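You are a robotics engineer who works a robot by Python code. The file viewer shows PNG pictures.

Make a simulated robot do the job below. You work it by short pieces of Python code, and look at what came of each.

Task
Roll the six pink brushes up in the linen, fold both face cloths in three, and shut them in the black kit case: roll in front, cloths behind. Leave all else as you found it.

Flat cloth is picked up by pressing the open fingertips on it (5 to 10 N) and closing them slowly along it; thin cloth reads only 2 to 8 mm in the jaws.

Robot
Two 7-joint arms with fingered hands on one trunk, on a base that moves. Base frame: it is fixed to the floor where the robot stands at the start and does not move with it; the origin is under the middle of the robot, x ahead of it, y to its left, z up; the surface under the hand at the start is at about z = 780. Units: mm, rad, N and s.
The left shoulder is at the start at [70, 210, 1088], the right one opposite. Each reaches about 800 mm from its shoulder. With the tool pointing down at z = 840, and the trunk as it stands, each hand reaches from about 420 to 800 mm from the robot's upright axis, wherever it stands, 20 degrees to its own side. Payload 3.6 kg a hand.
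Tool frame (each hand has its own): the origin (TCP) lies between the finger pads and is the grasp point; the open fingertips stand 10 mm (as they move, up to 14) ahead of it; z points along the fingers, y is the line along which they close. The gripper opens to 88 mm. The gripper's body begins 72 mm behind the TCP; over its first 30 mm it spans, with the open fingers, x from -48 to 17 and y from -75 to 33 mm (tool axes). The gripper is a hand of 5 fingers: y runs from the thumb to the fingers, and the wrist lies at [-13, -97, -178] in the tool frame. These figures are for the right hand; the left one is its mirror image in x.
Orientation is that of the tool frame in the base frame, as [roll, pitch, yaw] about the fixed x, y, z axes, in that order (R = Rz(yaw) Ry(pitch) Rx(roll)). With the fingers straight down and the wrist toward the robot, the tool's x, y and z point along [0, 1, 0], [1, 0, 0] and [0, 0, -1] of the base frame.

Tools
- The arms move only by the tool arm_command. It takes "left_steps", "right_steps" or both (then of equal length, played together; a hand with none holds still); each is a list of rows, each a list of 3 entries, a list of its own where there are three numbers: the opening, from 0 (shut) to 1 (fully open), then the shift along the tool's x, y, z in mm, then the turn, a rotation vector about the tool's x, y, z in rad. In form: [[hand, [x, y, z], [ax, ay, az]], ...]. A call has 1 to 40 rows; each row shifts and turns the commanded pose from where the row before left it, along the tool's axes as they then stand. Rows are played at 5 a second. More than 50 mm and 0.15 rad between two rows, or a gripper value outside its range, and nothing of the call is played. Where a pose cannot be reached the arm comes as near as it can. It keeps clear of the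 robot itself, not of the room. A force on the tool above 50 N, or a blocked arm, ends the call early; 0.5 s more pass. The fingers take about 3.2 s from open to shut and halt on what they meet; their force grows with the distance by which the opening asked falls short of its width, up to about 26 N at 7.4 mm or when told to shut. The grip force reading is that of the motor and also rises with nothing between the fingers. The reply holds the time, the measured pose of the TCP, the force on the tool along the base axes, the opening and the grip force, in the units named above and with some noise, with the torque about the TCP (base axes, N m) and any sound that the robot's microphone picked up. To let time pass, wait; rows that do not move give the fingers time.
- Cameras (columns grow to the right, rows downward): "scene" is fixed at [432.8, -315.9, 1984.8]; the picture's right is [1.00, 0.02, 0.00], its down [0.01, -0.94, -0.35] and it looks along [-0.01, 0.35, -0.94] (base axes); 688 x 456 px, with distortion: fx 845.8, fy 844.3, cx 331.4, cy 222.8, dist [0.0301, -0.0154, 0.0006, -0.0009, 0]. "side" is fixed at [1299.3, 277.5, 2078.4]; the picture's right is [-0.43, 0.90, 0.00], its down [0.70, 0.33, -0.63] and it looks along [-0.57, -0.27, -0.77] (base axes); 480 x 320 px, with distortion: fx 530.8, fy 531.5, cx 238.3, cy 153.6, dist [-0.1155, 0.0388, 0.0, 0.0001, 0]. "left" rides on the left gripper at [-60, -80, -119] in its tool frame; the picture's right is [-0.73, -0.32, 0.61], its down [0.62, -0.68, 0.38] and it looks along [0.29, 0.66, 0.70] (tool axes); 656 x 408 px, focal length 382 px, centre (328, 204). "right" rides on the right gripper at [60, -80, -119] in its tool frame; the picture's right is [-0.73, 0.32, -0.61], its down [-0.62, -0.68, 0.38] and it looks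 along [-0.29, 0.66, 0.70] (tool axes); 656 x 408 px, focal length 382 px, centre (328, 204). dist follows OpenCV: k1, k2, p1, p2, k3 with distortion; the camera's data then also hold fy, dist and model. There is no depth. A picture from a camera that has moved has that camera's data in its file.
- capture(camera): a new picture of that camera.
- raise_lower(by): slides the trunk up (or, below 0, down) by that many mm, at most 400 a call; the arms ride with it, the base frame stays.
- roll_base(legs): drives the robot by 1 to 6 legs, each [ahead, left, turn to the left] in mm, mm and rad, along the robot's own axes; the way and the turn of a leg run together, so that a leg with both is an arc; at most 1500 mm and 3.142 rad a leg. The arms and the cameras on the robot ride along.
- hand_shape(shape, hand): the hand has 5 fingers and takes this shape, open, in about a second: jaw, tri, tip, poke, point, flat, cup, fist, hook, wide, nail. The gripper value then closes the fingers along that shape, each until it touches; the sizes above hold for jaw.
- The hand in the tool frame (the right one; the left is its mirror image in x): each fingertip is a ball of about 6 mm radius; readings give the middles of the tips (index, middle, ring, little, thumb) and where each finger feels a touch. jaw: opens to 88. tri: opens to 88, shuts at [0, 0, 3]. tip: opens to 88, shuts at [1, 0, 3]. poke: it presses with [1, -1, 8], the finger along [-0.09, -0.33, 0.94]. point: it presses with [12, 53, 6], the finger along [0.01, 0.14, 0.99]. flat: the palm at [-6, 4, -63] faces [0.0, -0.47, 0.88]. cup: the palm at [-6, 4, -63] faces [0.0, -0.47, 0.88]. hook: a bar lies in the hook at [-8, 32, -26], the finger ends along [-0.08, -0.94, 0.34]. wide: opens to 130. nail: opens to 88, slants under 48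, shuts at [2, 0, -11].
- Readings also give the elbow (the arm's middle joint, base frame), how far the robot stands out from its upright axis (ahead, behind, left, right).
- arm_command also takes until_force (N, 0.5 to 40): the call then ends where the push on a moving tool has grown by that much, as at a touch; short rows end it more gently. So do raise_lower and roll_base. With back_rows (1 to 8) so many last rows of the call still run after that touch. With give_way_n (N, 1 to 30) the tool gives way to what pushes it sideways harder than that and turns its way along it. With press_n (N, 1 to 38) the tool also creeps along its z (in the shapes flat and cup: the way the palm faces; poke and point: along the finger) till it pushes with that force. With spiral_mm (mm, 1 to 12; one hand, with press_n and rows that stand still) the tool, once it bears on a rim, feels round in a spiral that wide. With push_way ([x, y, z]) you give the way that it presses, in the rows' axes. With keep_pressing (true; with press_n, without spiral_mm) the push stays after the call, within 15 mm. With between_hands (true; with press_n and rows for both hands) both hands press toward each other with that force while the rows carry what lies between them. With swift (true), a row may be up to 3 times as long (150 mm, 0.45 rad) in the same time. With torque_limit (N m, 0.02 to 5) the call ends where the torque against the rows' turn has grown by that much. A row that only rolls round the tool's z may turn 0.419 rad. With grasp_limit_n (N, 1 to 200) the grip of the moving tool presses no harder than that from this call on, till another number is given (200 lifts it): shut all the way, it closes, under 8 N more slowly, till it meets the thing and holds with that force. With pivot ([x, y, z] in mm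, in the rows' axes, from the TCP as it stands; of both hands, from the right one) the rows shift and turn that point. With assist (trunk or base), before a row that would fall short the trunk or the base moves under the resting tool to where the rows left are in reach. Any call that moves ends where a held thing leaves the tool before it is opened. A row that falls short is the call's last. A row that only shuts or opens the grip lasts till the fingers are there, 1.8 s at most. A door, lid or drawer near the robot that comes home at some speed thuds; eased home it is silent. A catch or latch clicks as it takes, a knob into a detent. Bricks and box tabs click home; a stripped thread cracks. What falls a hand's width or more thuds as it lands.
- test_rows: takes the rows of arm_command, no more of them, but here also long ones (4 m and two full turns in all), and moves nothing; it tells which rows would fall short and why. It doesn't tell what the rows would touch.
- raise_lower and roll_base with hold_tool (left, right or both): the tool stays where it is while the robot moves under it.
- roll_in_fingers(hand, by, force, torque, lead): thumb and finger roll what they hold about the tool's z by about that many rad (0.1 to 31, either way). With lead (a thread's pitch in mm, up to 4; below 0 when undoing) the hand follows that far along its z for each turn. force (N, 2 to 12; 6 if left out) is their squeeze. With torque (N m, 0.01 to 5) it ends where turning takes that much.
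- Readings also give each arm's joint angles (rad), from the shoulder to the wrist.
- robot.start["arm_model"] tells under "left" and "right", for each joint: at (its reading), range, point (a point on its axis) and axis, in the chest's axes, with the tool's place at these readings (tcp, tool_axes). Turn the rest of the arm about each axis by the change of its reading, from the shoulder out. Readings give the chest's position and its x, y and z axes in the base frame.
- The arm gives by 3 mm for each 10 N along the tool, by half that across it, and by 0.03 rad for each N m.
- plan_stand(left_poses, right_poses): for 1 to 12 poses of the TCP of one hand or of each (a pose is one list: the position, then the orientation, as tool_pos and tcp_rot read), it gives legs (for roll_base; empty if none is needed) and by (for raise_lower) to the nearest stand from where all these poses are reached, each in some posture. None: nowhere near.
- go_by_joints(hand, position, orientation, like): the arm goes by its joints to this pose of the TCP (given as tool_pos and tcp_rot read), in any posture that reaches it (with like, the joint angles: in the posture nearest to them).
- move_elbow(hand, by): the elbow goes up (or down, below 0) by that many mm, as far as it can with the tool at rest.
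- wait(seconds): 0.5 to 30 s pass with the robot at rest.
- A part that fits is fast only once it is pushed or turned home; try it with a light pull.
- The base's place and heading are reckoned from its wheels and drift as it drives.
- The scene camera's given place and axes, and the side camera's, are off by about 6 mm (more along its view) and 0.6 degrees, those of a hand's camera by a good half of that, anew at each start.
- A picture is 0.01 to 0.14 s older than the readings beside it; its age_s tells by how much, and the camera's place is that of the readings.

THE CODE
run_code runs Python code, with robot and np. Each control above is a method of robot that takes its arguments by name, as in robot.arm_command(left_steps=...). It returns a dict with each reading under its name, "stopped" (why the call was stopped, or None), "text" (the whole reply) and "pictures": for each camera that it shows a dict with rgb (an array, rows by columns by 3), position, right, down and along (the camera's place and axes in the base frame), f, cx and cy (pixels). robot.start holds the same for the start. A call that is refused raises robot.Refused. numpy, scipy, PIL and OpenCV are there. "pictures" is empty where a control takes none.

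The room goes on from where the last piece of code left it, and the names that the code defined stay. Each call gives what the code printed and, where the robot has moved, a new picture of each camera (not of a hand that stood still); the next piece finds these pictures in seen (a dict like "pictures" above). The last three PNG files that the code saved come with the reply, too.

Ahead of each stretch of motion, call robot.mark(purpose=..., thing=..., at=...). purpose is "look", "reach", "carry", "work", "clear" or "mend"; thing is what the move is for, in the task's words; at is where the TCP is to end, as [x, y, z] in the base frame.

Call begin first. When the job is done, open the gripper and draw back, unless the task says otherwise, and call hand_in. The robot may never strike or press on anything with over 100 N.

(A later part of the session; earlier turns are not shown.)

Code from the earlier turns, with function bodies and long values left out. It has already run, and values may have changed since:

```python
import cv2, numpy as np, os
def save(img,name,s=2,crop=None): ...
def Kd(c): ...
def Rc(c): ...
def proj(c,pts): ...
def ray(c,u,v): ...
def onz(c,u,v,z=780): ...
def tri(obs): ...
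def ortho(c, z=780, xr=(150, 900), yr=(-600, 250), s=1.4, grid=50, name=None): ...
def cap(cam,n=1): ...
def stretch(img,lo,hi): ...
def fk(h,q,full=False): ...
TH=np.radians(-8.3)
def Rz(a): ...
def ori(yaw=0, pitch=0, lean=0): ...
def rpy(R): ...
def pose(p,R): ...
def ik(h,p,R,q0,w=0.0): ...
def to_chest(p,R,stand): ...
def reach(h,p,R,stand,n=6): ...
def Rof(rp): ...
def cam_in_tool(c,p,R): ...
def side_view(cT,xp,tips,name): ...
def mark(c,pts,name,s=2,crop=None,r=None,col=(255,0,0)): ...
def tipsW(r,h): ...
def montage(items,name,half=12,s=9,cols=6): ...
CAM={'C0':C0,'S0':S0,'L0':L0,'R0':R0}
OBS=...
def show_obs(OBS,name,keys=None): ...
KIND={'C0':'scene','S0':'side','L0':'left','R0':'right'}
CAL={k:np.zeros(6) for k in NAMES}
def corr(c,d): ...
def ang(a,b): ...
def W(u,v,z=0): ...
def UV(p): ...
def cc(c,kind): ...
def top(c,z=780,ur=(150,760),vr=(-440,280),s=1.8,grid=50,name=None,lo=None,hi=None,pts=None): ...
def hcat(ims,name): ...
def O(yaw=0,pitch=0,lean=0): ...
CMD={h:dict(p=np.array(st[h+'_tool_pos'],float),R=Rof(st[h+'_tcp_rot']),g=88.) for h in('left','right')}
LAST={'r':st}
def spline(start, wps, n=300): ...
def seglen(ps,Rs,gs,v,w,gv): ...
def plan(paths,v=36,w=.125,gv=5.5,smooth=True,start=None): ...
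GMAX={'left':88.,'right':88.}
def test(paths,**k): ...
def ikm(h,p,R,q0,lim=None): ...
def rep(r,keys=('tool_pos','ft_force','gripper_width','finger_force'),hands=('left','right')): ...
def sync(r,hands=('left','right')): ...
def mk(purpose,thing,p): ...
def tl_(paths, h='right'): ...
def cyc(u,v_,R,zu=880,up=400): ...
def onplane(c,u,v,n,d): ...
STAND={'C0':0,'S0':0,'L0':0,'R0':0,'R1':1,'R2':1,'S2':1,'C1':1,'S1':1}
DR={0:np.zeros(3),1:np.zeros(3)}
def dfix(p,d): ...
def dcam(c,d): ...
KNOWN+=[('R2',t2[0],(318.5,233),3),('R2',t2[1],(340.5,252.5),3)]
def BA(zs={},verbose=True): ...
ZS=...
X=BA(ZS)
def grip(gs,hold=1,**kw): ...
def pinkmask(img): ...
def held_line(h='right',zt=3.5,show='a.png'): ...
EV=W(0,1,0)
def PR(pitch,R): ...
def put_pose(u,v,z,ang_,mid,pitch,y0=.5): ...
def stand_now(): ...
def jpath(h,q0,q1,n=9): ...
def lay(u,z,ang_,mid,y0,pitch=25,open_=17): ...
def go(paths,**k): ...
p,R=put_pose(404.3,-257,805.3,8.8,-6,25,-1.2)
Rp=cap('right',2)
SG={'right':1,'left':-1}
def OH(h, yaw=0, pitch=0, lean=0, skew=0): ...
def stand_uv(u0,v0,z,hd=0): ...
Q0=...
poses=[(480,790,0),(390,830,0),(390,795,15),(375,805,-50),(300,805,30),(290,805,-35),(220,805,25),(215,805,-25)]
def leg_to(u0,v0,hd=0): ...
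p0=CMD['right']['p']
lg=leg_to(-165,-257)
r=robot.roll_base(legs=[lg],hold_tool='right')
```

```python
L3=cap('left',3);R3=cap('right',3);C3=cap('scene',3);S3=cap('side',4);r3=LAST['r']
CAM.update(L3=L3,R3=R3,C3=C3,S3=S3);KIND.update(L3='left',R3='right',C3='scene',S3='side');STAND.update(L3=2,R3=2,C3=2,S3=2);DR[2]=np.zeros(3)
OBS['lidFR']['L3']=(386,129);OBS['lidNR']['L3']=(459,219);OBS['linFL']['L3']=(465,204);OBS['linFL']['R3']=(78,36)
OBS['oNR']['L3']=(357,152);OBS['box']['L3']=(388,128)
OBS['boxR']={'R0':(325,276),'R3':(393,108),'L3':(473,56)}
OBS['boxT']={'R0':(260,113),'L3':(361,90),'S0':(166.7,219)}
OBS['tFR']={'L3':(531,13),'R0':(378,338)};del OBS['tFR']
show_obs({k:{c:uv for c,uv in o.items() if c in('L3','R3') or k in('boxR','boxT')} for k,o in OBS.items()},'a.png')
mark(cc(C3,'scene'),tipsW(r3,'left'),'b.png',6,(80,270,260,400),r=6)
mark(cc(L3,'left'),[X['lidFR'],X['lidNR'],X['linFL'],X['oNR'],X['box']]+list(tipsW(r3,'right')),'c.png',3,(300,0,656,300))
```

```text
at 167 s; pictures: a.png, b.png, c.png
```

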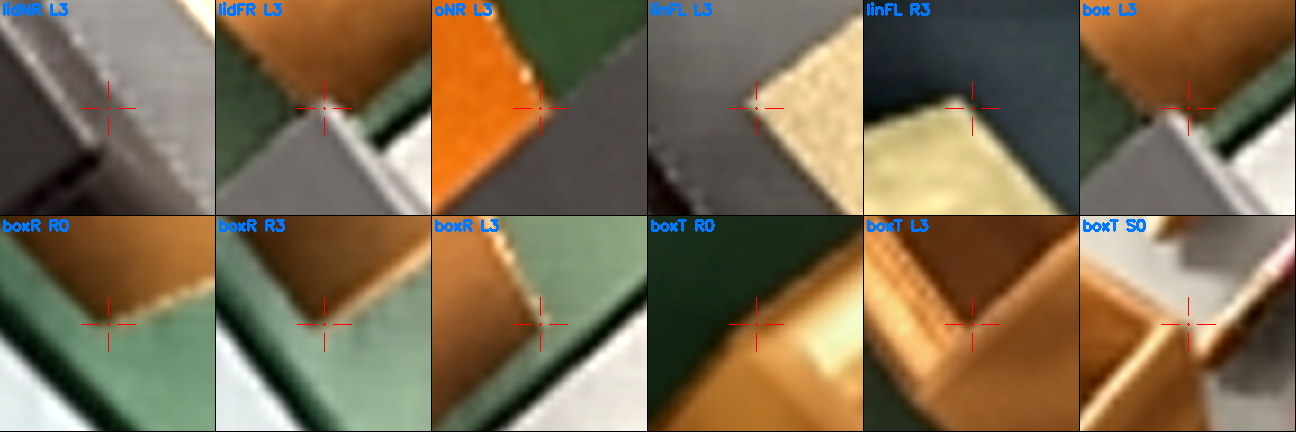

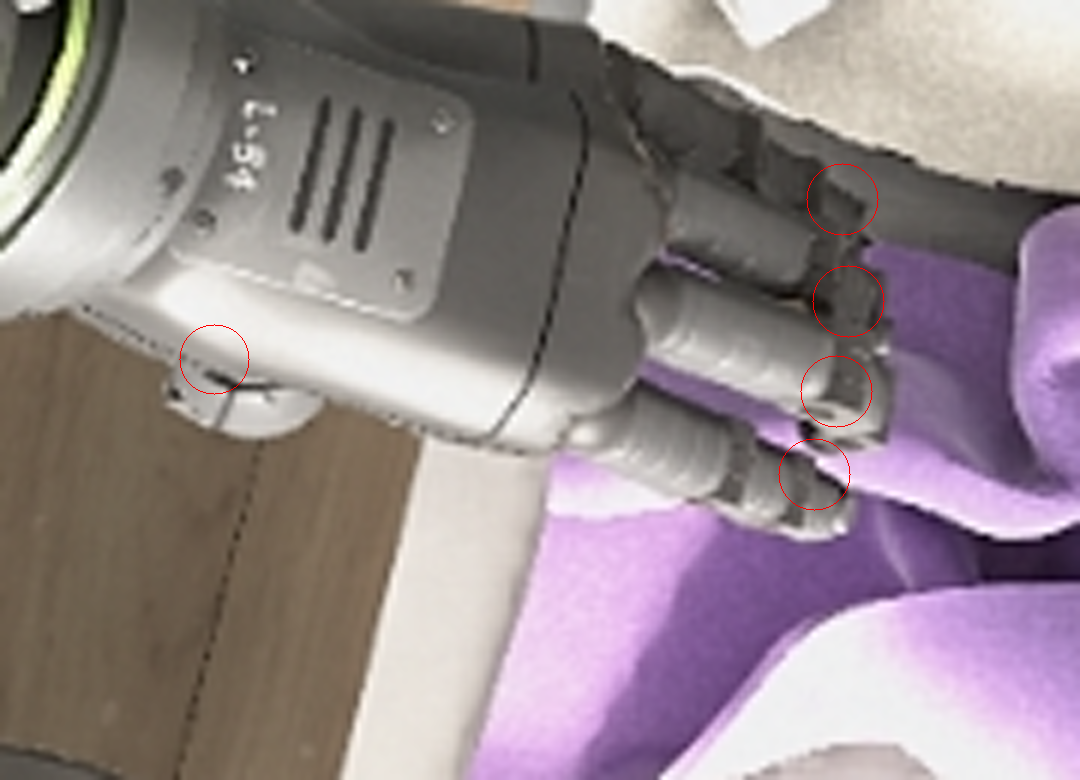

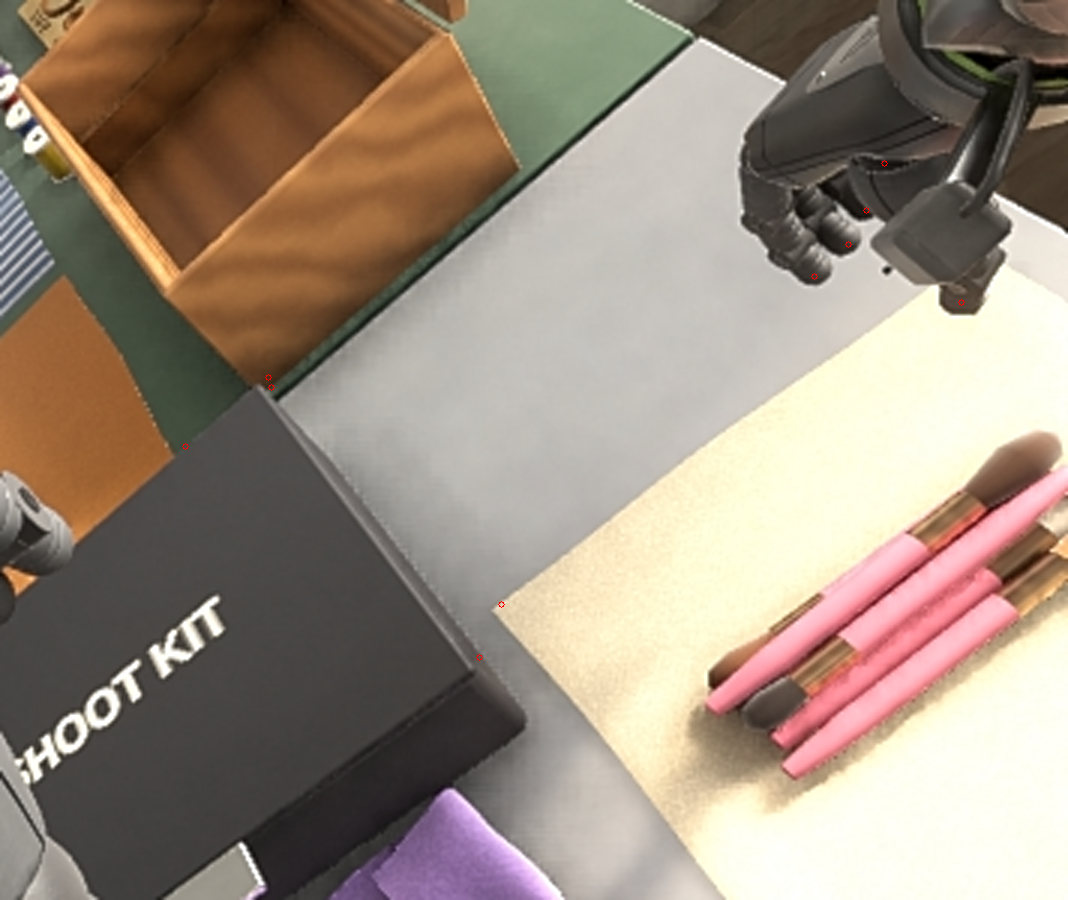

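```python
OBS['lidFR']['L3']=(386.3,128.4);OBS['lidNR']['L3']=(458.5,223);OBS['linFL']['L3']=(463.8,203.6);OBS['linFL']['R3']=(77,34.7)
del OBS['oNR']['L3'];del OBS['box']['L3']
OBS['boxR']={'R0':(324.7,276.4),'R3':(392.3,109),'L3':(473.3,56.2)};OBS['boxT']={'R0':(257,114),'L3':(355.5,97.8),'S0':(166.5,219)}
t3=tipsW(r3,'right')
KNOWN+=[('L3',t3[0],(300+812/3,264/3),1.2),('L3',t3[1],(300+841/3,236/3),1.2),('L3',t3[4],(300+960/3,297/3),1.5)]
ZS['boxR']=(780,1.5)
X=BA(ZS)
CUR={'st':2}
def inv_d(d):
    R=Rz(-d[2]*1e-3);t=-R@[d[0],d[1],0];return np.array([t[0],t[1],-d[2]])
def cc(c,kind):
    o=corr(c,CAL[kind])
    return dcam(o,inv_d(DR[CUR['st']])) if kind in('scene','side') else o
def told(p): return dfix(p,inv_d(DR[CUR['st']]))
for k in('lidNR','lidFR','lidNL','linFL','tNL'): print(k,UV(told(X[k])))
hcat([top(cc(L3,'left'),781.5,(330,540),(-400,-100),2.2,20),top(cc(R3,'right'),781.5,(330,540),(-420,-110),2.2,20)],'a.png')
print(tl_({'left':[(W(440,-170,900),OH('left',12),40),(W(474,-185,790),None,None),(W(380,-185,820),None,None),(W(375,-195,805),OH('left',12,-45),None),(W(300,-195,805),OH('left',12,30),None),(W(215,-195,805),OH('left',12,-25),None)],
 'right':[(W(474,-330,850),OH('right',12),40),(W(474,-330,790),None,None),(W(380,-330,820),None,None),(W(375,-325,805),OH('right',12,-45),None),(W(300,-325,805),OH('right',12,30),None),(W(215,-325,805),OH('right',12,-25),None)]}))
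```

```text
rms 0.5259622825388994 max 2.192448199817207
scene [-1.28 -1.16 -2.61 -5.18 -3.83 -3.17]
side [ 0.33 -0.3  -1.18  3.57 -0.5   4.19]
left [-0.29  4.4  -5.6  -0.48 -8.77 -8.33]
right [ 1.21 -0.66 -4.44 -0.67  0.94  1.15]
{0: array([0., 0., 0.]), 1: array([-0.65,  0.48, -1.89]), 2: array([-0.78, -5.51, -6.07])}
lidNR [ 444.77 -107.57  856.6 ]
lidFR [ 657.4  -105.9   855.77]
lidNL [442.75 205.33 859.4 ]
linFL [ 506.   -125.73  782.02]
tNL [173.68 256.91 780.25]
left hand would fall short: row 1, 2, 3, 4, 5, 6 (row 1: joint 1, 2 at its end (1 is at the shoulder); short by 107.0 mm and 0.07 rad; another posture of the arm reaches the last pose; with assist the robot looks for a place from which the rows are in reach)
at 167 s; pictures: scene, side, a.png
```

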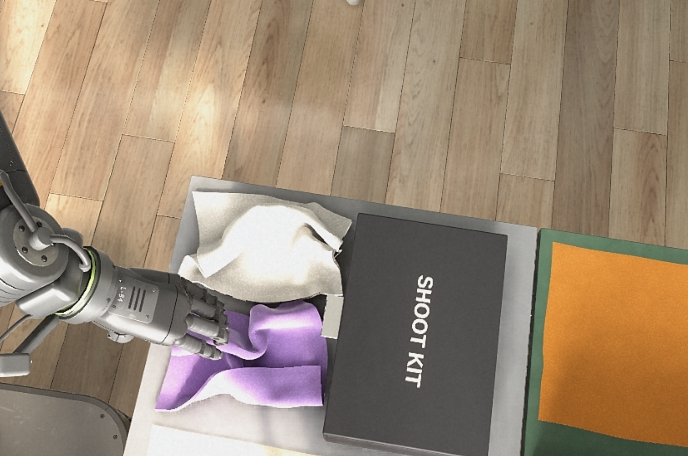

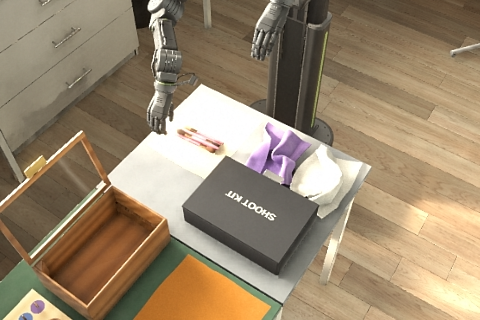

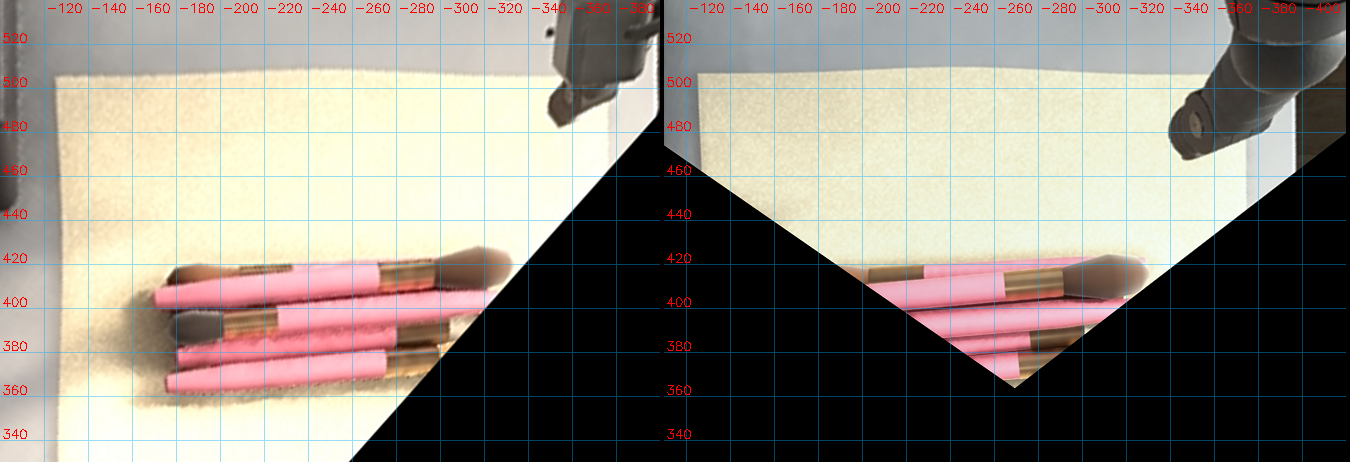

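```python
VC=-250.6
pb,Rb=W(430,-140,960),OH('left',12)
qa=np.array(LAST['r']['left_joint angles'])
for q0 in ([0.94,0.4,-1.1,1.5,0.6,-1.2,0.6],[1.3,.7,-1.6,1.5,.9,-1.1,1.0]):
    qb,e=ik('left',*to_chest(pb,Rb,stand_now()),np.array(q0),.5);print(qb,e)
    jpath('left',qa,qb,9)
```

```text
[ 0.98  0.56 -0.99  1.69  0.69 -1.34  0.68] 0.0004498830507810929
0.0 tcp [ 284.9   -83.94 1178.55] wrist [ 187.25  -73.26 1356.02] elbow [   8.06  146.49 1428.71]
0.12 tcp [ 311.74   21.37 1203.05] wrist [ 193.74   20.21 1368.03] elbow [ -37.32  198.71 1388.84]
0.25 tcp [ 317.2   110.8  1190.47] wrist [ 192.02  102.44 1349.85] elbow [ -67.45  236.47 1329.95]
0.38 tcp [ 319.6  165.4 1144.2] wrist [ 195.89  158.68 1304.8 ] elbow [ -76.16  257.14 1260.28]
0.5 tcp [ 331.73  174.35 1079.81] wrist [ 214.58  178.1  1245.36] elbow [ -61.16  259.28 1190.  ]
0.62 tcp [ 356.3   137.07 1017.38] wrist [ 248.71  155.99 1188.28] elbow [ -24.59  242.76 1129.41]
0.75 tcp [387.09  62.35 973.12] wrist [ 289.88   94.55 1148.2 ] elbow [  27.42  208.78 1086.94]
0.88 tcp [414.2  -35.23 954.41] wrist [ 324.17    2.35 1132.23] elbow [  85.96  159.75 1067.67]
1.0 tcp [ 430. -140.  960.] wrist [ 337.92 -107.54 1137.79] elbow [ 141.06   99.02 1072.49]
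[ 1.38  0.66 -1.55  1.69  0.9  -1.08  0.95] 0.00021229296291377475
0.0 tcp [ 284.9   -83.94 1178.55] wrist [ 187.25  -73.26 1356.02] elbow [   8.06  146.49 1428.71]
0.12 tcp [ 309.56   27.57 1201.81] wrist [ 192.24   27.96 1367.27] elbow [ -45.2   197.18 1393.17]
0.25 tcp [ 312.46  115.59 1185.22] wrist [ 187.74  114.38 1345.17] elbow [ -79.01  234.58 1336.15]
0.38 tcp [ 316.59  159.76 1134.59] wrist [ 192.19  168.07 1294.58] elbow [ -85.79  256.04 1268.59]
0.5 tcp [ 334.32  151.87 1070.29] wrist [ 215.7   178.18 1232.71] elbow [ -63.83  260.16 1203.87]
0.62 tcp [ 363.2    98.04 1014.  ] wrist [ 255.07  143.61 1179.45] elbow [ -17.66  247.01 1154.67]
0.75 tcp [392.38  16.18 977.6 ] wrist [ 296.94   73.19 1147.25] elbow [  43.13  218.01 1130.07]
0.88 tcp [413.88 -70.2  961.11] wrist [ 326.72  -16.88 1136.33] elbow [ 106.31  175.73 1133.7 ]
1.0 tcp [ 430. -140.  960.] wrist [ 337.92 -107.53 1137.79] elbow [ 159.92  123.43 1163.47]
at 167 s; pictures: none, as the robot has not moved
```

```python
mk('reach','linen',W(477,VC+66,791))
def gbj(h,p,R,like):
    r=robot.go_by_joints(hand=h,position=[float(x) for x in p],orientation=[float(x) for x in rpy(R)],like=[float(x) for x in like]);rep(r,hands=[h]);print(r[h+'_joint angles']);sync(r,[h]);return r
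for pb in (W(430,-140,960),W(420,-60,970),W(400,0,990)):
    qb,e=ik('left',*to_chest(pb,Rb,stand_now()),np.array([1.15,.55,-1.3,1.6,.8,-1.15,.85]),.5)
    try: r=gbj('left',pb,Rb,qb);break
    except robot.Refused as ex: print('refused',ex)
sync(r)
r=go({'left':[(W(466,VC+72,880),OH('left',12),45),(W(477,VC+66,812),None,34)],'right':[(W(474,VC-66,850),OH('right',12),34),(W(477,VC-66,812),None,34)]},v=[36,22],gv=7,hold=1);sync(r)
print(r['left_joint angles'],r['right_joint angles']);print(UV(tipsW(r,'left')),UV(tipsW(r,'right')))
Lp=cap('left',2);Rp=cap('right',2)
hcat([top(cc(Lp,'left'),781.5,(390,530),(-300,-100),3,20),top(cc(Rp,'right'),781.5,(390,530),(-400,-200),3,20)],'a.png')
```

```text
t 170.3 stopped: None
  left uvz [ 430.89 -139.06  958.8 ] ypl [-12.03   0.21  -0.17] F [0.01 0.61 0.2 ] w 87.9 grip 0.0 {}
[1.182, 0.639, -1.265, 1.695, 0.81, -1.21, 0.829]
rows 11 t 174.0 stopped: None
  left uvz [ 477.38 -185.53  813.5 ] ypl [-11.97  -0.21   0.  ] F [-0.23  0.17 -0.5 ] w 35.0 grip 0.1 {}
  right uvz [ 476.52 -318.14  812.1 ] ypl [11.81 -0.02  0.29] F [-0.21 -0.64 -0.5 ] w 32.9 grip 0.1 {}
[1.023, 0.332, -1.356, 1.152, 0.635, -0.867, 0.785] [0.84, 0.29, -1.023, 1.182, 0.461, -0.983, 0.637]
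[[ 497.87 -194.06  810.88]
 [ 501.58 -181.87  809.98]
 [ 505.54 -167.99  813.09]
 [ 509.08 -156.37  824.19]
 [ 454.28 -180.73  811.42]] [[ 499.27 -307.75  808.84]
 [ 500.6  -322.39  808.16]
 [ 504.97 -335.49  812.2 ]
 [ 508.3  -348.02  822.33]
 [ 452.87 -323.28  809.49]]
at 174 s; pictures: scene, right, left, side, a.png
```

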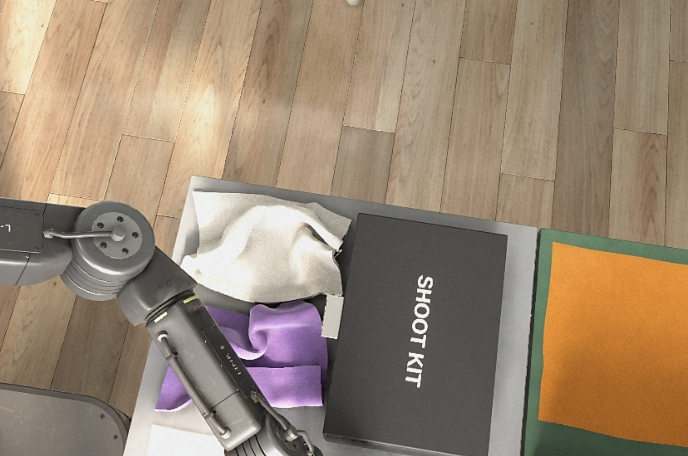

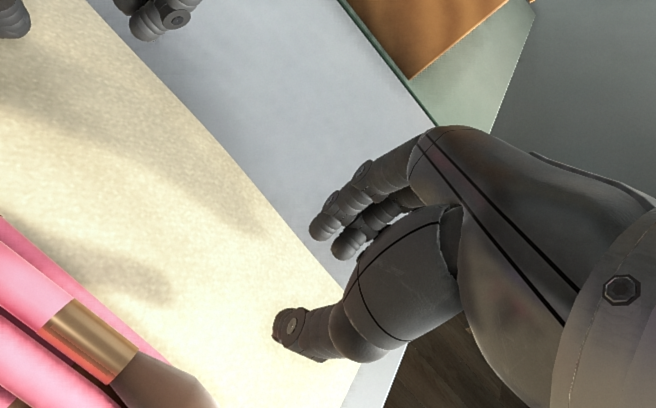

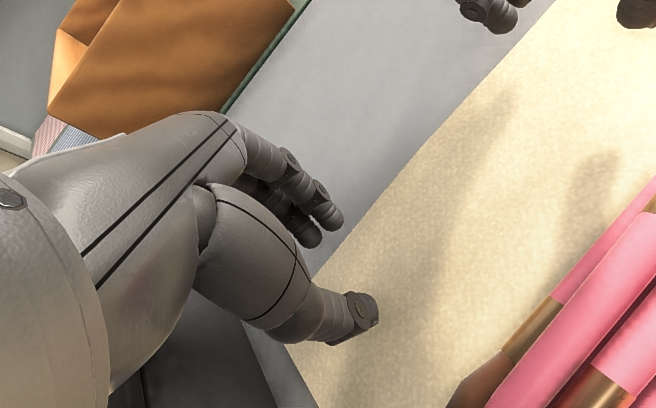

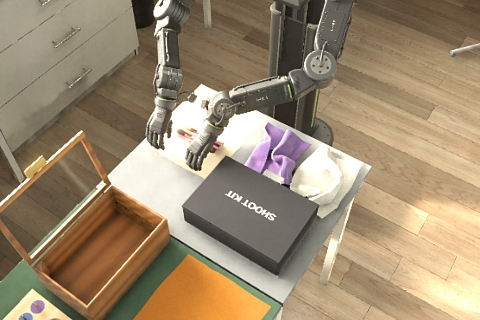

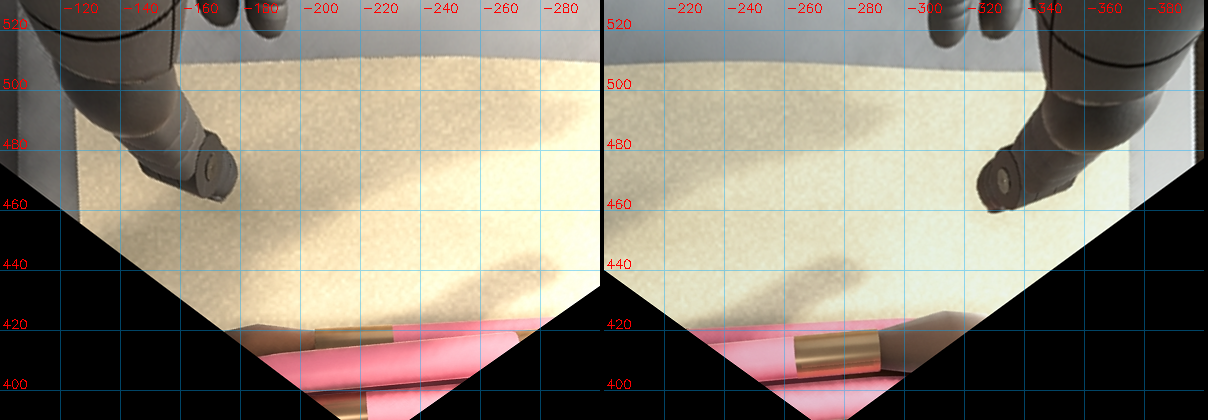

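```python
def pinch(hands,press=6,step=4.,fix='thumb',limit=15,pre=4,hold=3):
    g0=max(CMD[h]['g'] for h in hands);n=int(np.ceil(g0/step));rows={}
    for h in hands:
        g=CMD[h]['g'];f=fix[h] if isinstance(fix,dict) else fix
        k={'thumb':-.5,'fingers':.5,'mid':0}.get(f,f)
        rr=[[g/GMAX[h],[0,0,0],[0,0,0]]]*pre
        for i in range(n): rr=rr+[[float(max(0,g*(1-(i+1)/n))/GMAX[h]),[0,float(k*max(0,g-3)/n),0],[0,0,0]]]
        rows[h+'_steps']=rr+[[0,[0,0,0],[0,0,0]]]*hold
    r=robot.arm_command(**rows,press_n=press,grasp_limit_n=limit);rep(r,hands=hands);sync(r,hands)
    for h in hands: CMD[h]['g']=0;print(h,r[h+'_fingertips'])
    if r['stopped']: raise RuntimeError(r['stopped'])
    return r
r=go({'left':[(W(477.5,VC+66,793),None,34)],'right':[(W(477,VC-66,793),None,34)]},v=10)
mk('work','linen',W(460,VC,791))
r=pinch(['left','right'])
```

```text
rows 3 t 175.2 stopped: None
  left uvz [ 477.07 -184.77  792.7 ] ypl [-11.97  -0.21   0.  ] F [-0.35 -0.35  0.1 ] w 35.0 grip 0.0 {}
  right uvz [ 477.64 -316.87  793.2 ] ypl [11.81 -0.09  0.17] F [-0.97 -0.95 -0.4 ] w 32.9 grip 0.1 {}
t 178.1 stopped: stopped in row 12 (left hand): the held thing left the tool; the commanded pose is now the measured one
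  left uvz [ 467.07 -184.1   791.2 ] ypl [-12.08  -0.49  -0.29] F [-0.69 -0.81  3.9 ] w 6.2 grip 10.3 {}
  right uvz [ 467.82 -317.39  789.7 ] ypl [11.92 -0.32  0.4 ] F [-0.65 -0.4   1.8 ] w 9.7 grip 14.8 {}
   {'stopped in row 12 (left hand)': 'the held thing left the tool; the commanded pose is now the measured one'}
left [[-4.5, 8.2, 2.9], [8.5, 8.8, 3.6], [23.1, 8.4, -0.6], [36.3, 10.2, -10.0], [0.3, -8.5, 1.5]]
right [[4.1, 8.2, 2.6], [-8.4, 9.2, 0.8], [-23.2, 7.9, 0.3], [-36.3, 10.1, -10.1], [-0.1, 2.6, -2.9]]
Traceback (most recent call last):
  File "code64", line 16, in <module>
    r=pinch(['left','right'])
  File "code64", line 12, in pinch
    if r['stopped']: raise RuntimeError(r['stopped'])
                     ^^^^^^^^^^^^^^^^^^^^^^^^^^^^^^^^
RuntimeError: stopped in row 12 (left hand): the held thing left the tool; the commanded pose is now the measured one
at 178 s; pictures: scene, right, left, side
```

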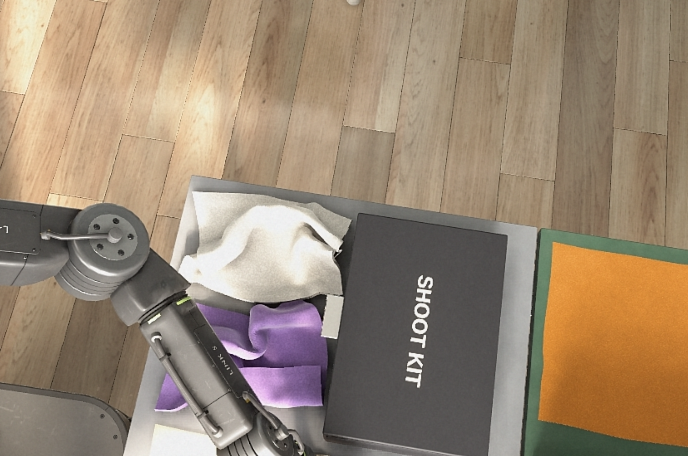

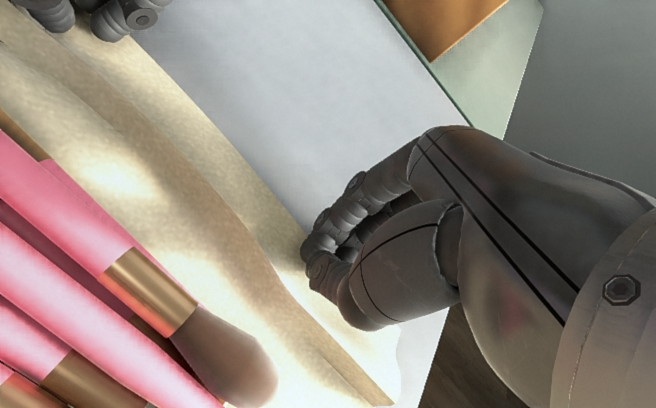

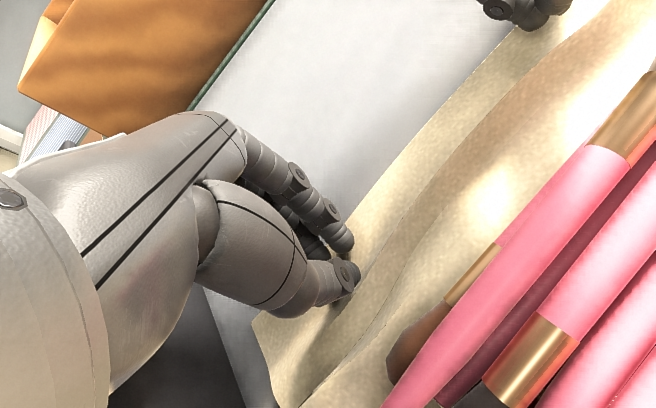

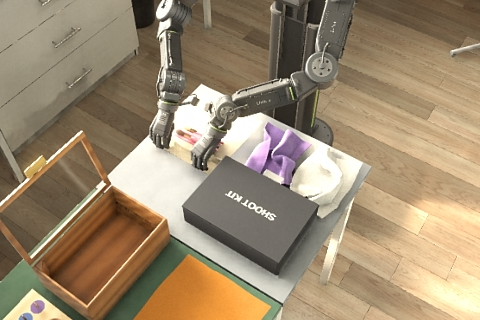

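```python
Lp=cap('left',3);Rp=cap('right',3);r=LAST['r']
print(r['text'])
save(Lp['rgb'],'a.png',3,(220,0,656,408));save(Rp['rgb'],'b.png',3,(0,0,436,408))
hcat([top(cc(Lp,'left'),781.5,(390,530),(-300,-100),3,20),top(cc(Rp,'right'),781.5,(390,530),(-400,-200),3,20)],'c.png')
print(UV(tipsW(r,'left')),UV(tipsW(r,'right')))
```

```text
time: 178.1
left_tool_pos: [435.6, -249.6, 791.2]
left_tcp_rot: [3.133, 0.005, 1.215]
left_ft_force: [-0.8, -0.7, 3.9]
left_torque: [0.0, 0.0, -0.03]
left_gripper_width: 6.2
left_finger_force: 10.3
left_shape: jaw
left_fingertips: [[-4.5, 8.2, 2.9], [8.5, 8.8, 3.6], [23.1, 8.4, -0.6], [36.3, 10.2, -10.0], [0.3, -8.5, 1.5]]
left_joint angles: [0.972, 0.335, -1.353, 1.145, 0.586, -0.829, 0.805]
left_elbow: [158.0, 9.0, 1048.0]
right_tool_pos: [417.1, -381.6, 789.7]
right_tcp_rot: [3.136, -0.007, 1.634]
right_ft_force: [-0.7, -0.3, 1.8]
right_torque: [0.11, -0.06, 0.07]
right_gripper_width: 9.7
right_finger_force: 14.8
right_shape: jaw
right_fingertips: [[4.1, 8.2, 2.6], [-8.4, 9.2, 0.8], [-23.2, 7.9, 0.3], [-36.3, 10.1, -10.1], [-0.1, 2.6, -2.9]]
right_joint angles: [0.798, 0.283, -1.025, 1.161, 0.426, -0.934, 0.648]
right_elbow: [64.0, -540.0, 1011.0]
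left joints allow a turn about the tool's z of: [0.524, -1.222]
right joints allow a turn about the tool's z of: [1.222, -1.047]
trunk travel left (down, up): [-747.0, 193.0]
robot x, y, heading: [-198.2, -234.0, -0.131]
stands out: [670.0, 270.0, 360.0, 350.0]
chest position: [-192.8, -233.1, 1210.9]
chest axes: [[0.9919, -0.1267, -0.0025], [0.1267, 0.9919, 0.0001], [0.0025, -0.0004, 1.0]]
stopped in row 12 (left hand): the held thing left the tool; the commanded pose is now the measured one
[[ 474.17 -190.24  788.39]
 [ 477.48 -177.66  787.63]
 [ 480.11 -163.27  791.76]
 [ 484.57 -150.68  801.11]
 [ 458.83 -182.04  789.63]] [[ 475.   -311.67  787.17]
 [ 478.56 -323.7   788.89]
 [ 480.34 -338.46  789.28]
 [ 485.16 -350.9   799.6 ]
 [ 470.37 -316.98  792.61]]
at 178 s; pictures: a.png, b.png, c.png
```

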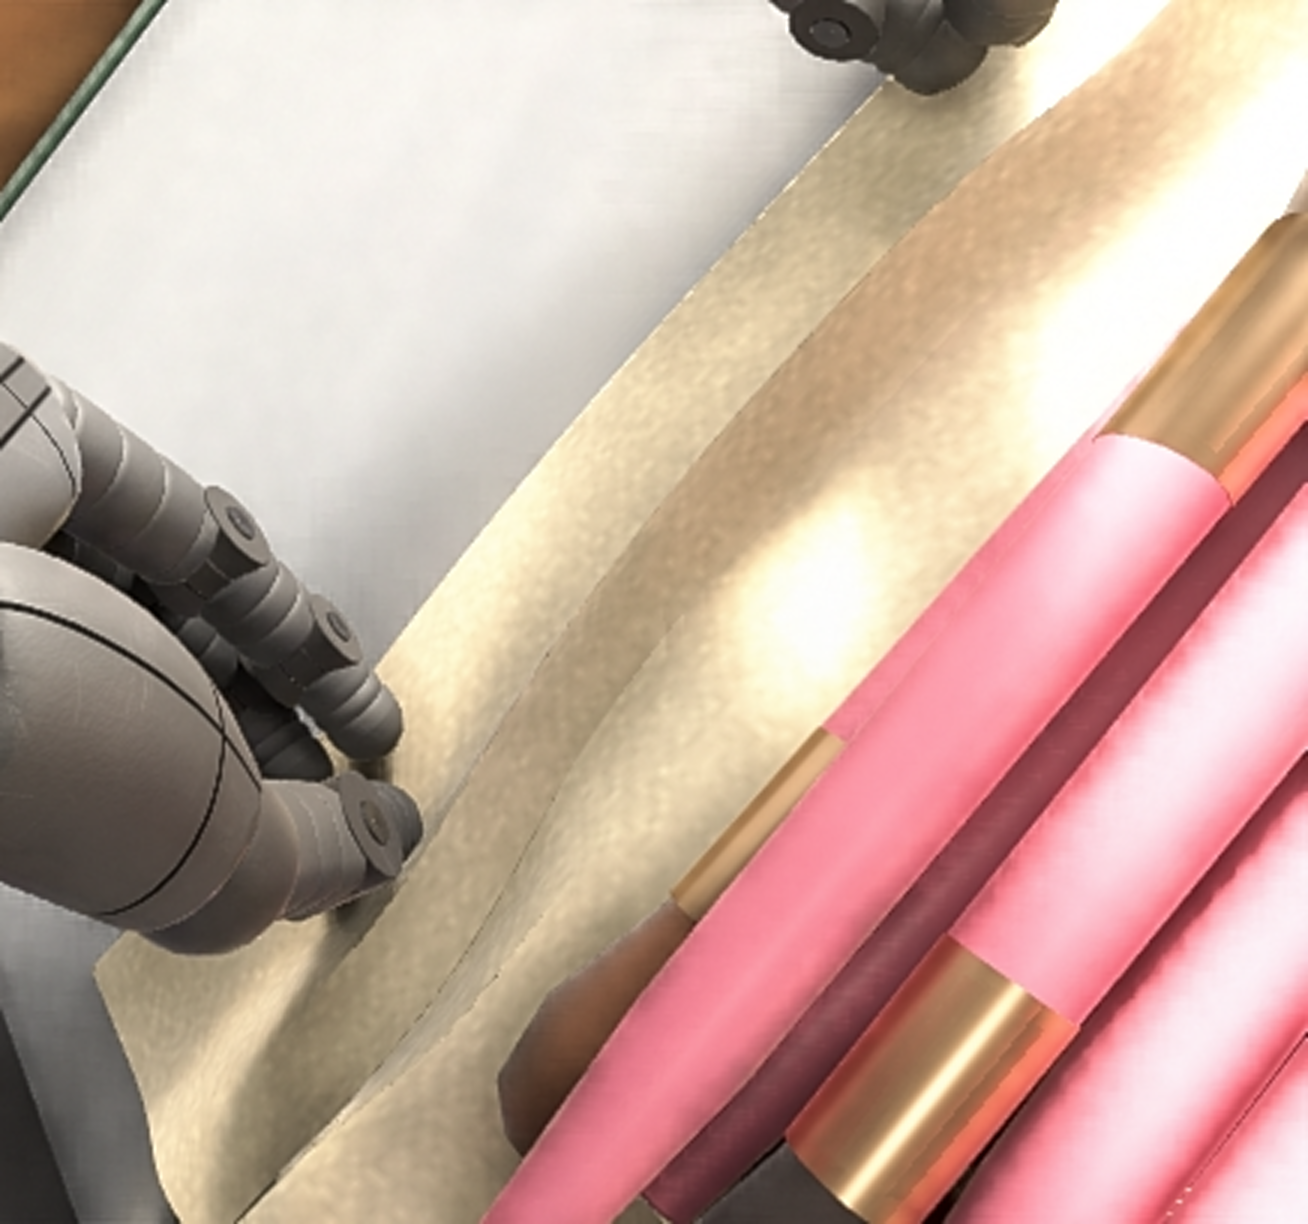

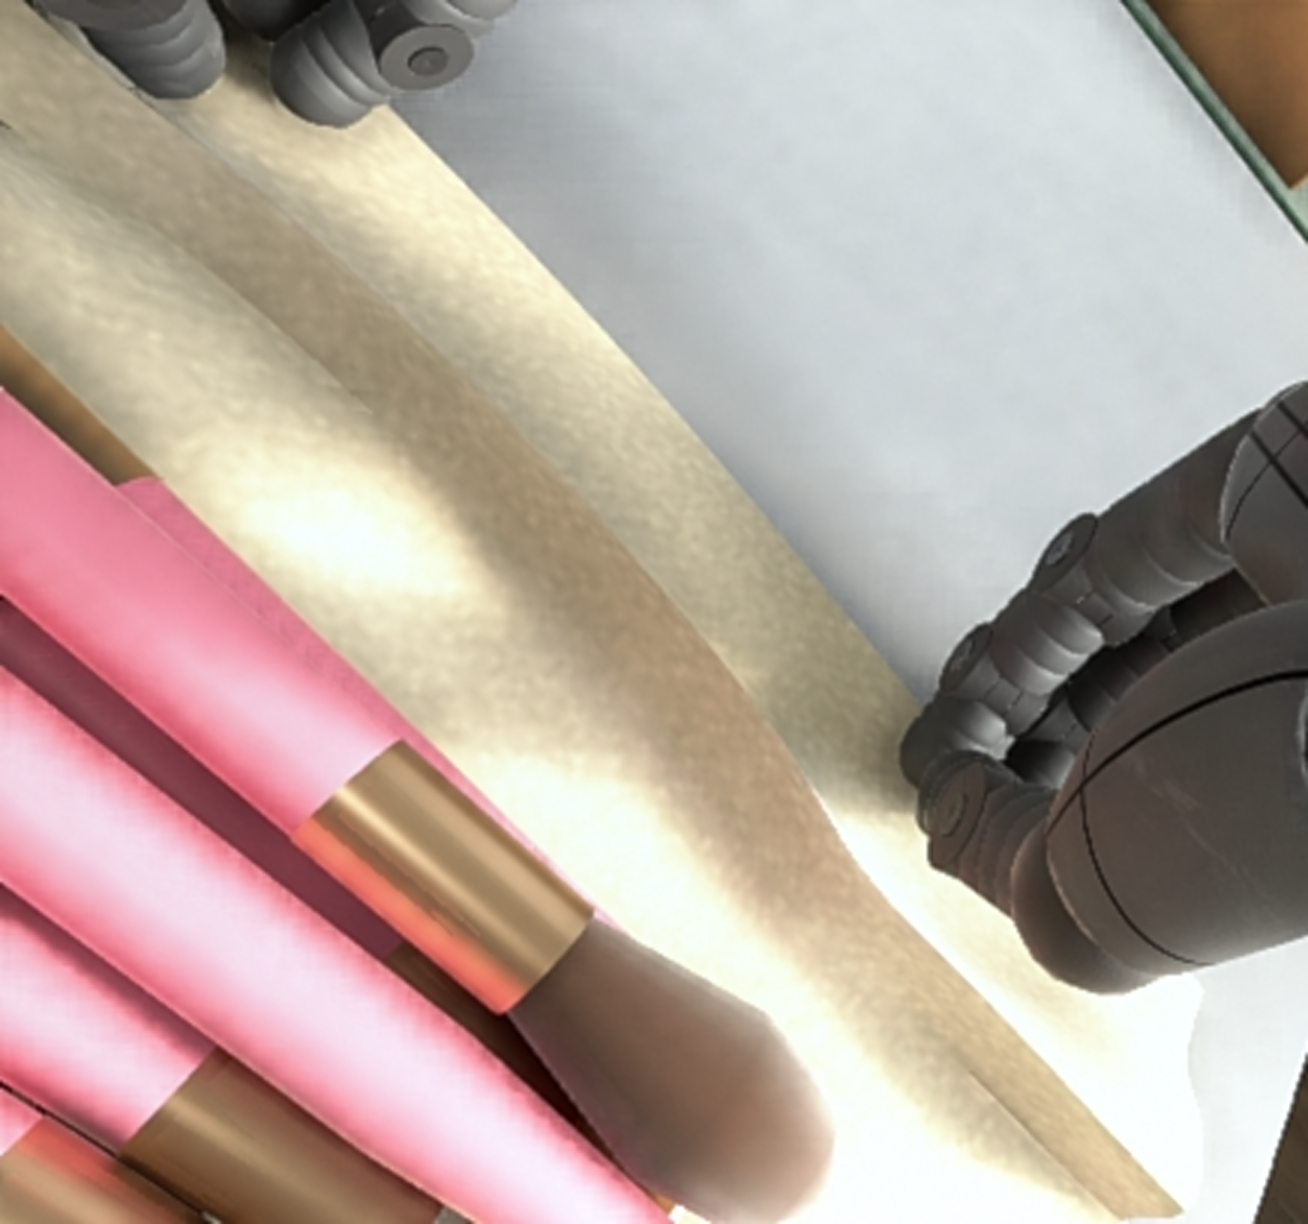

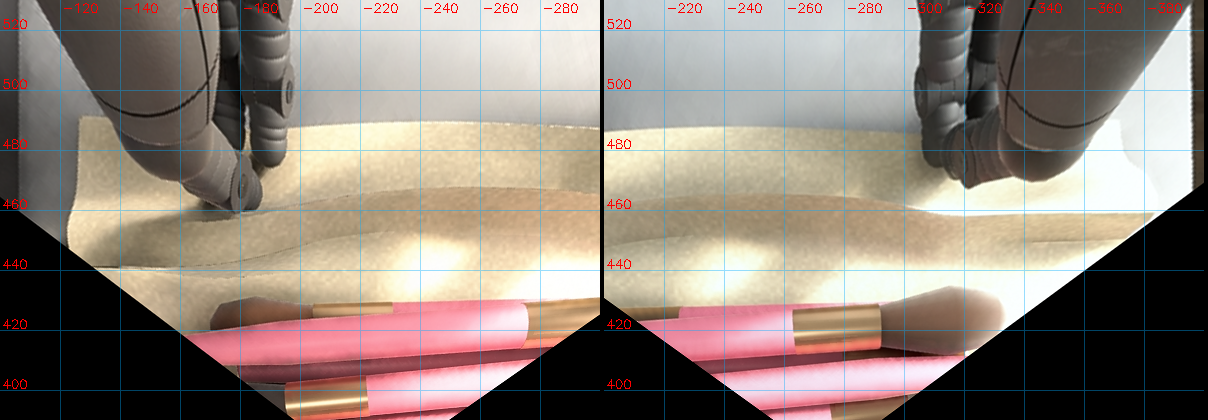

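```python
mk('mend','linen',W(458,VC,791))
r=go({'left':[(W(467,VC+66,803),OH('left',12),8),(W(458,VC+66,812),OH('left',12,2),36)],'right':[(W(467,VC-66,803),OH('right',12),8),(W(458,VC-66,812),OH('right',12,2),36)]},v=8,hold=1,grasp_limit_n=200);sync(r)
print(UV(tipsW(r,'left')),UV(tipsW(r,'right')))
Lp=cap('left',3);Rp=cap('right',3)
hcat([top(cc(Lp,'left'),781.5,(390,530),(-300,-100),3,20),top(cc(Rp,'right'),781.5,(390,530),(-400,-200),3,20)],'c.png')
```

```text
rows 8 t 180.1 stopped: None
  left uvz [ 458.91 -184.28  809.8 ] ypl [-12.1    1.81  -0.4 ] F [ 0.76  0.31 -0.2 ] w 35.2 grip 0.1 {}
  right uvz [ 458.52 -316.73  811.4 ] ypl [11.82  1.98  0.4 ] F [-0.04 -0.41 -0.2 ] w 34.5 grip 0.1 {}
[[ 481.47 -193.95  805.87]
 [ 483.66 -180.92  806.1 ]
 [ 487.35 -166.45  808.58]
 [ 492.51 -154.49  819.11]
 [ 435.63 -179.42  807.55]] [[ 480.36 -307.43  807.42]
 [ 483.67 -320.94  806.51]
 [ 486.15 -334.13  810.23]
 [ 491.68 -346.74  819.64]
 [ 435.12 -322.01  809.13]]
at 180 s; pictures: scene, right, left, side, c.png
```

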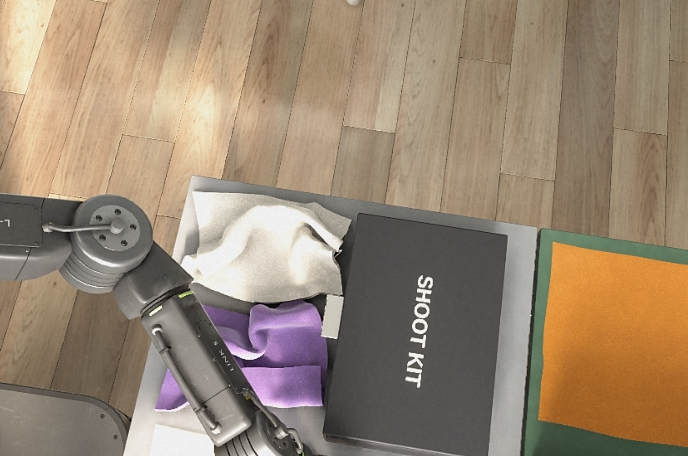

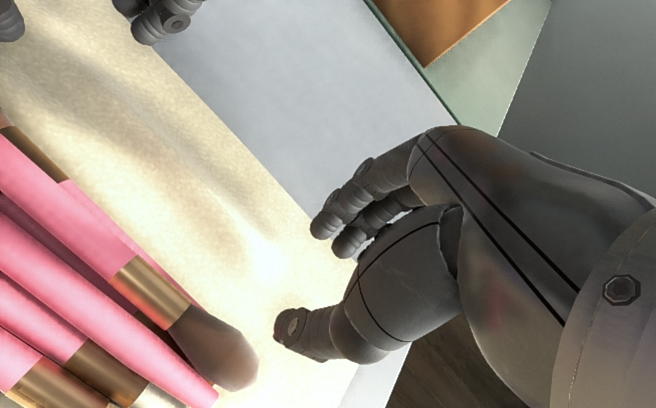

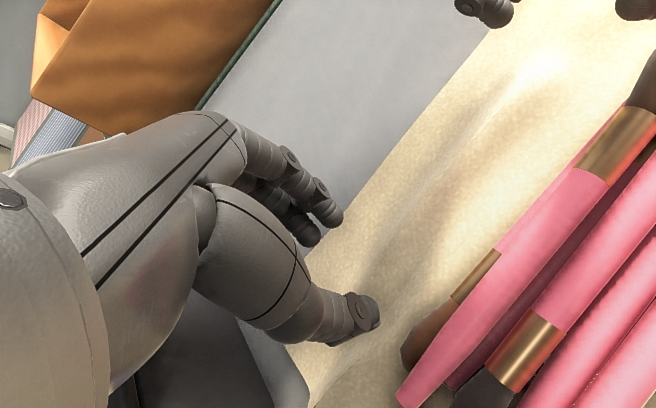

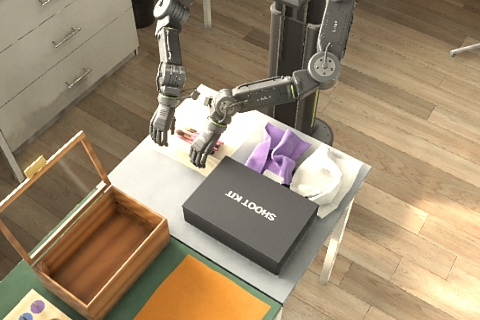

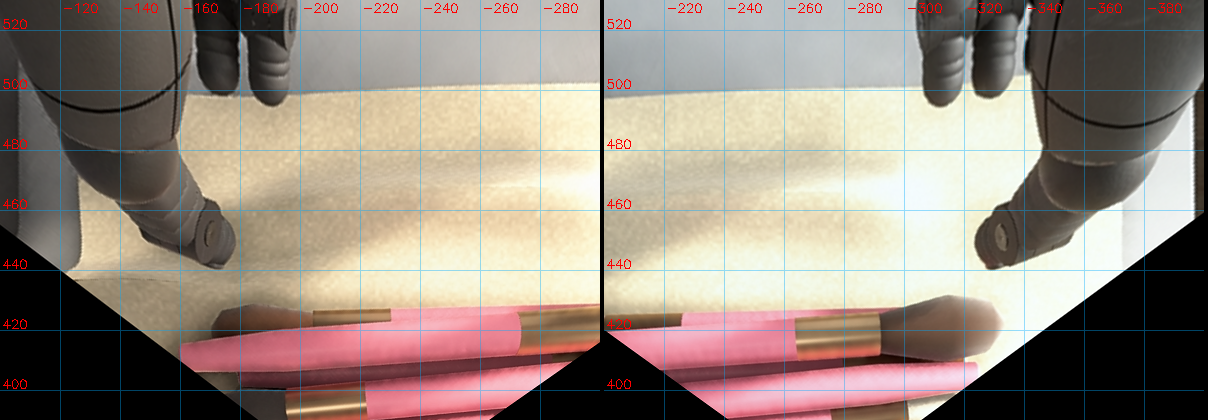

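```python
t0={h:np.array(r[h+'_torque']) for h in('left','right')};f0={h:np.array(r[h+'_ft_force']) for h in('left','right')}
mk('work','linen',W(472,VC,791))
r=go({'left':[(W(469.5,VC+66,800),OH('left',12,-2),36),(W(469.5,VC+66,793),None,36)],'right':[(W(475.5,VC-66,800),OH('right',12,-2),36),(W(475.5,VC-66,793),None,36)]},v=8)
t0={h:np.array(r[h+'_torque']) for h in('left','right')};f0={h:np.array(r[h+'_ft_force']) for h in('left','right')}
r=grip({'left':36,'right':36},hold=5,press_n=10)
for h in('left','right'):
    dF=UV(np.array(r[h+'_ft_force'])-f0[h]);dT=UV(np.array(r[h+'_torque'])-t0[h]);print(h,dF,dT,'cop u',-(dT[1]+0.009*dF[0])/dF[2]*1000,UV(tipsW(r,h))[[0,1,2,4]])
```

```text
rows 4 t 181.5 stopped: None
  left uvz [ 468.75 -184.57  793.5 ] ypl [-12.1  -1.7   0.4] F [0.27 0.24 0.8 ] w 35.2 grip 0.0 {}
  right uvz [ 475.   -316.04  792.9 ] ypl [12.11 -1.81 -0.52] F [-0.41 -0.67 -0.1 ] w 35.0 grip 0.1 {}
t 182.8 stopped: None
  left uvz [ 468.44 -185.22  791.3 ] ypl [-12.1   -1.47   0.4 ] F [-0.07  0.49 11.3 ] w 36.8 grip 0.1 {}
  right uvz [ 475.   -316.04  790.9 ] ypl [12.11 -1.92 -0.4 ] F [-0.65 -1.11 10.1 ] w 36.6 grip 0.1 {}
left [-0.34  0.25 10.5 ] [ 0.11  0.22 -0.01] cop u -20.481289960070598 [[ 491.2  -194.88  788.69]
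 [ 493.37 -181.85  789.06]
 [ 496.91 -167.38  791.78]
 [ 445.05 -179.68  788.29]]
right [-0.24 -0.44 10.2 ] [0.02 0.23 0.02] cop u -22.809480806767546 [[ 497.01 -306.64  788.46]
 [ 500.15 -319.87  788.56]
 [ 502.72 -333.31  791.65]
 [ 451.76 -321.25  787.9 ]]
at 183 s; pictures: scene, right, left, side
```

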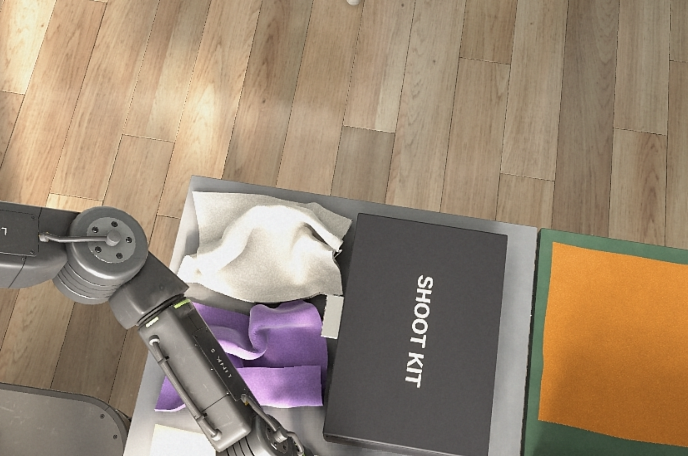

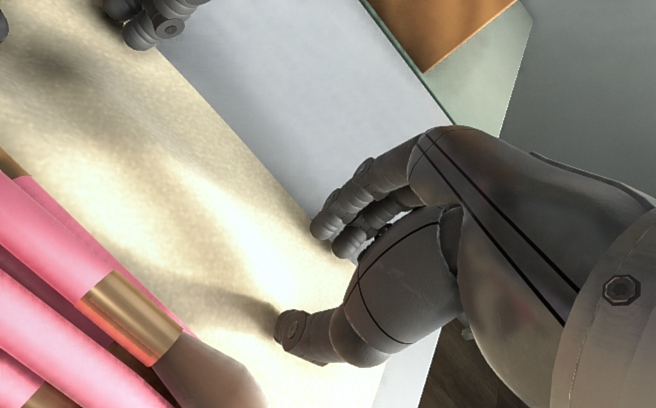

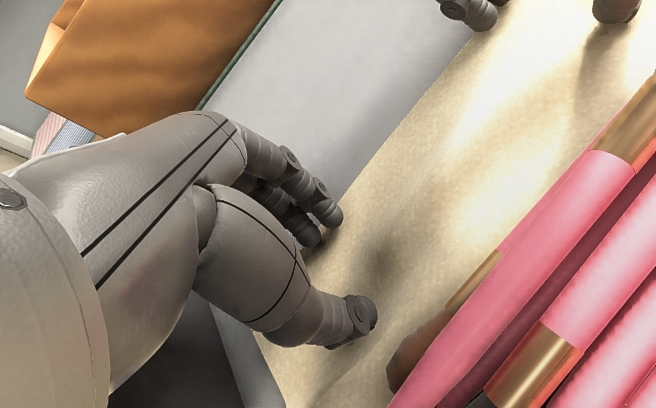

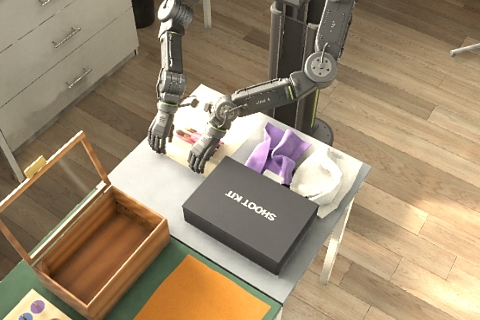

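```python
def cop(r,h):
    dF=UV(np.array(r[h+'_ft_force'])-f0[h]);dT=UV(np.array(r[h+'_torque'])-t0[h]);return -(dT[1]+0.009*dF[0])/max(dF[2],1)*1000,dF
def pstep(gs,dp,press=10,step=4.,hold=2,shift=None):
    n=max(1,int(np.ceil(max(abs(CMD[h]['g']-gs[h]) for h in gs)/step)));rows={}
    for h in gs:
        R=CMD[h]['R'];a=R.T@EV*np.radians(dp.get(h,0))/n;g0=CMD[h]['g'];d=np.zeros(3) if shift is None else R.T@shift[h]/n
        rows[h+'_steps']=[[float((g0+(gs[h]-g0)*(i+1)/n)/GMAX[h]),[float(x) for x in d],[float(x) for x in a]] for i in range(n)]+[[gs[h]/GMAX[h],[0,0,0],[0,0,0]]]*hold
    r=robot.arm_command(**rows,press_n=press);rep(r,hands=gs.keys());sync(r,gs.keys())
    for h in gs: CMD[h]['g']=gs[h];print('   ',h,'cop',cop(r,h),np.array(r[h+'_fingertips'])[[0,1,4]].ravel())
    if r['stopped']: raise RuntimeError(r['stopped'])
    return r
r=pstep({'left':36,'right':36},{'left':1.1,'right':1.3},hold=3)
```

```text
t 184.3 stopped: None
  left uvz [ 469.13 -184.41  791.6 ] ypl [-12.2   -0.89   0.17] F [ 0.62  0.6  10.4 ] w 35.2 grip 0.1 {}
  right uvz [ 475.32 -316.2   790.8 ] ypl [12.1  -0.89 -0.29] F [-0.19 -1.44  9.4 ] w 36.6 grip 0.1 {}
    left cop (np.float64(-9.500587756552086), array([0.35, 0.35, 9.6 ])) [ -4.7  24.2   3.2   8.8  23.1   2.5  -0.8 -25.7   2.8]
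    right cop (np.float64(-17.628618332468722), array([ 0.21, -0.78,  9.5 ])) [  4.6  23.4   3.2  -9.   23.7   3.2   0.1 -25.4   2. ]
at 184 s; pictures: scene, side
```

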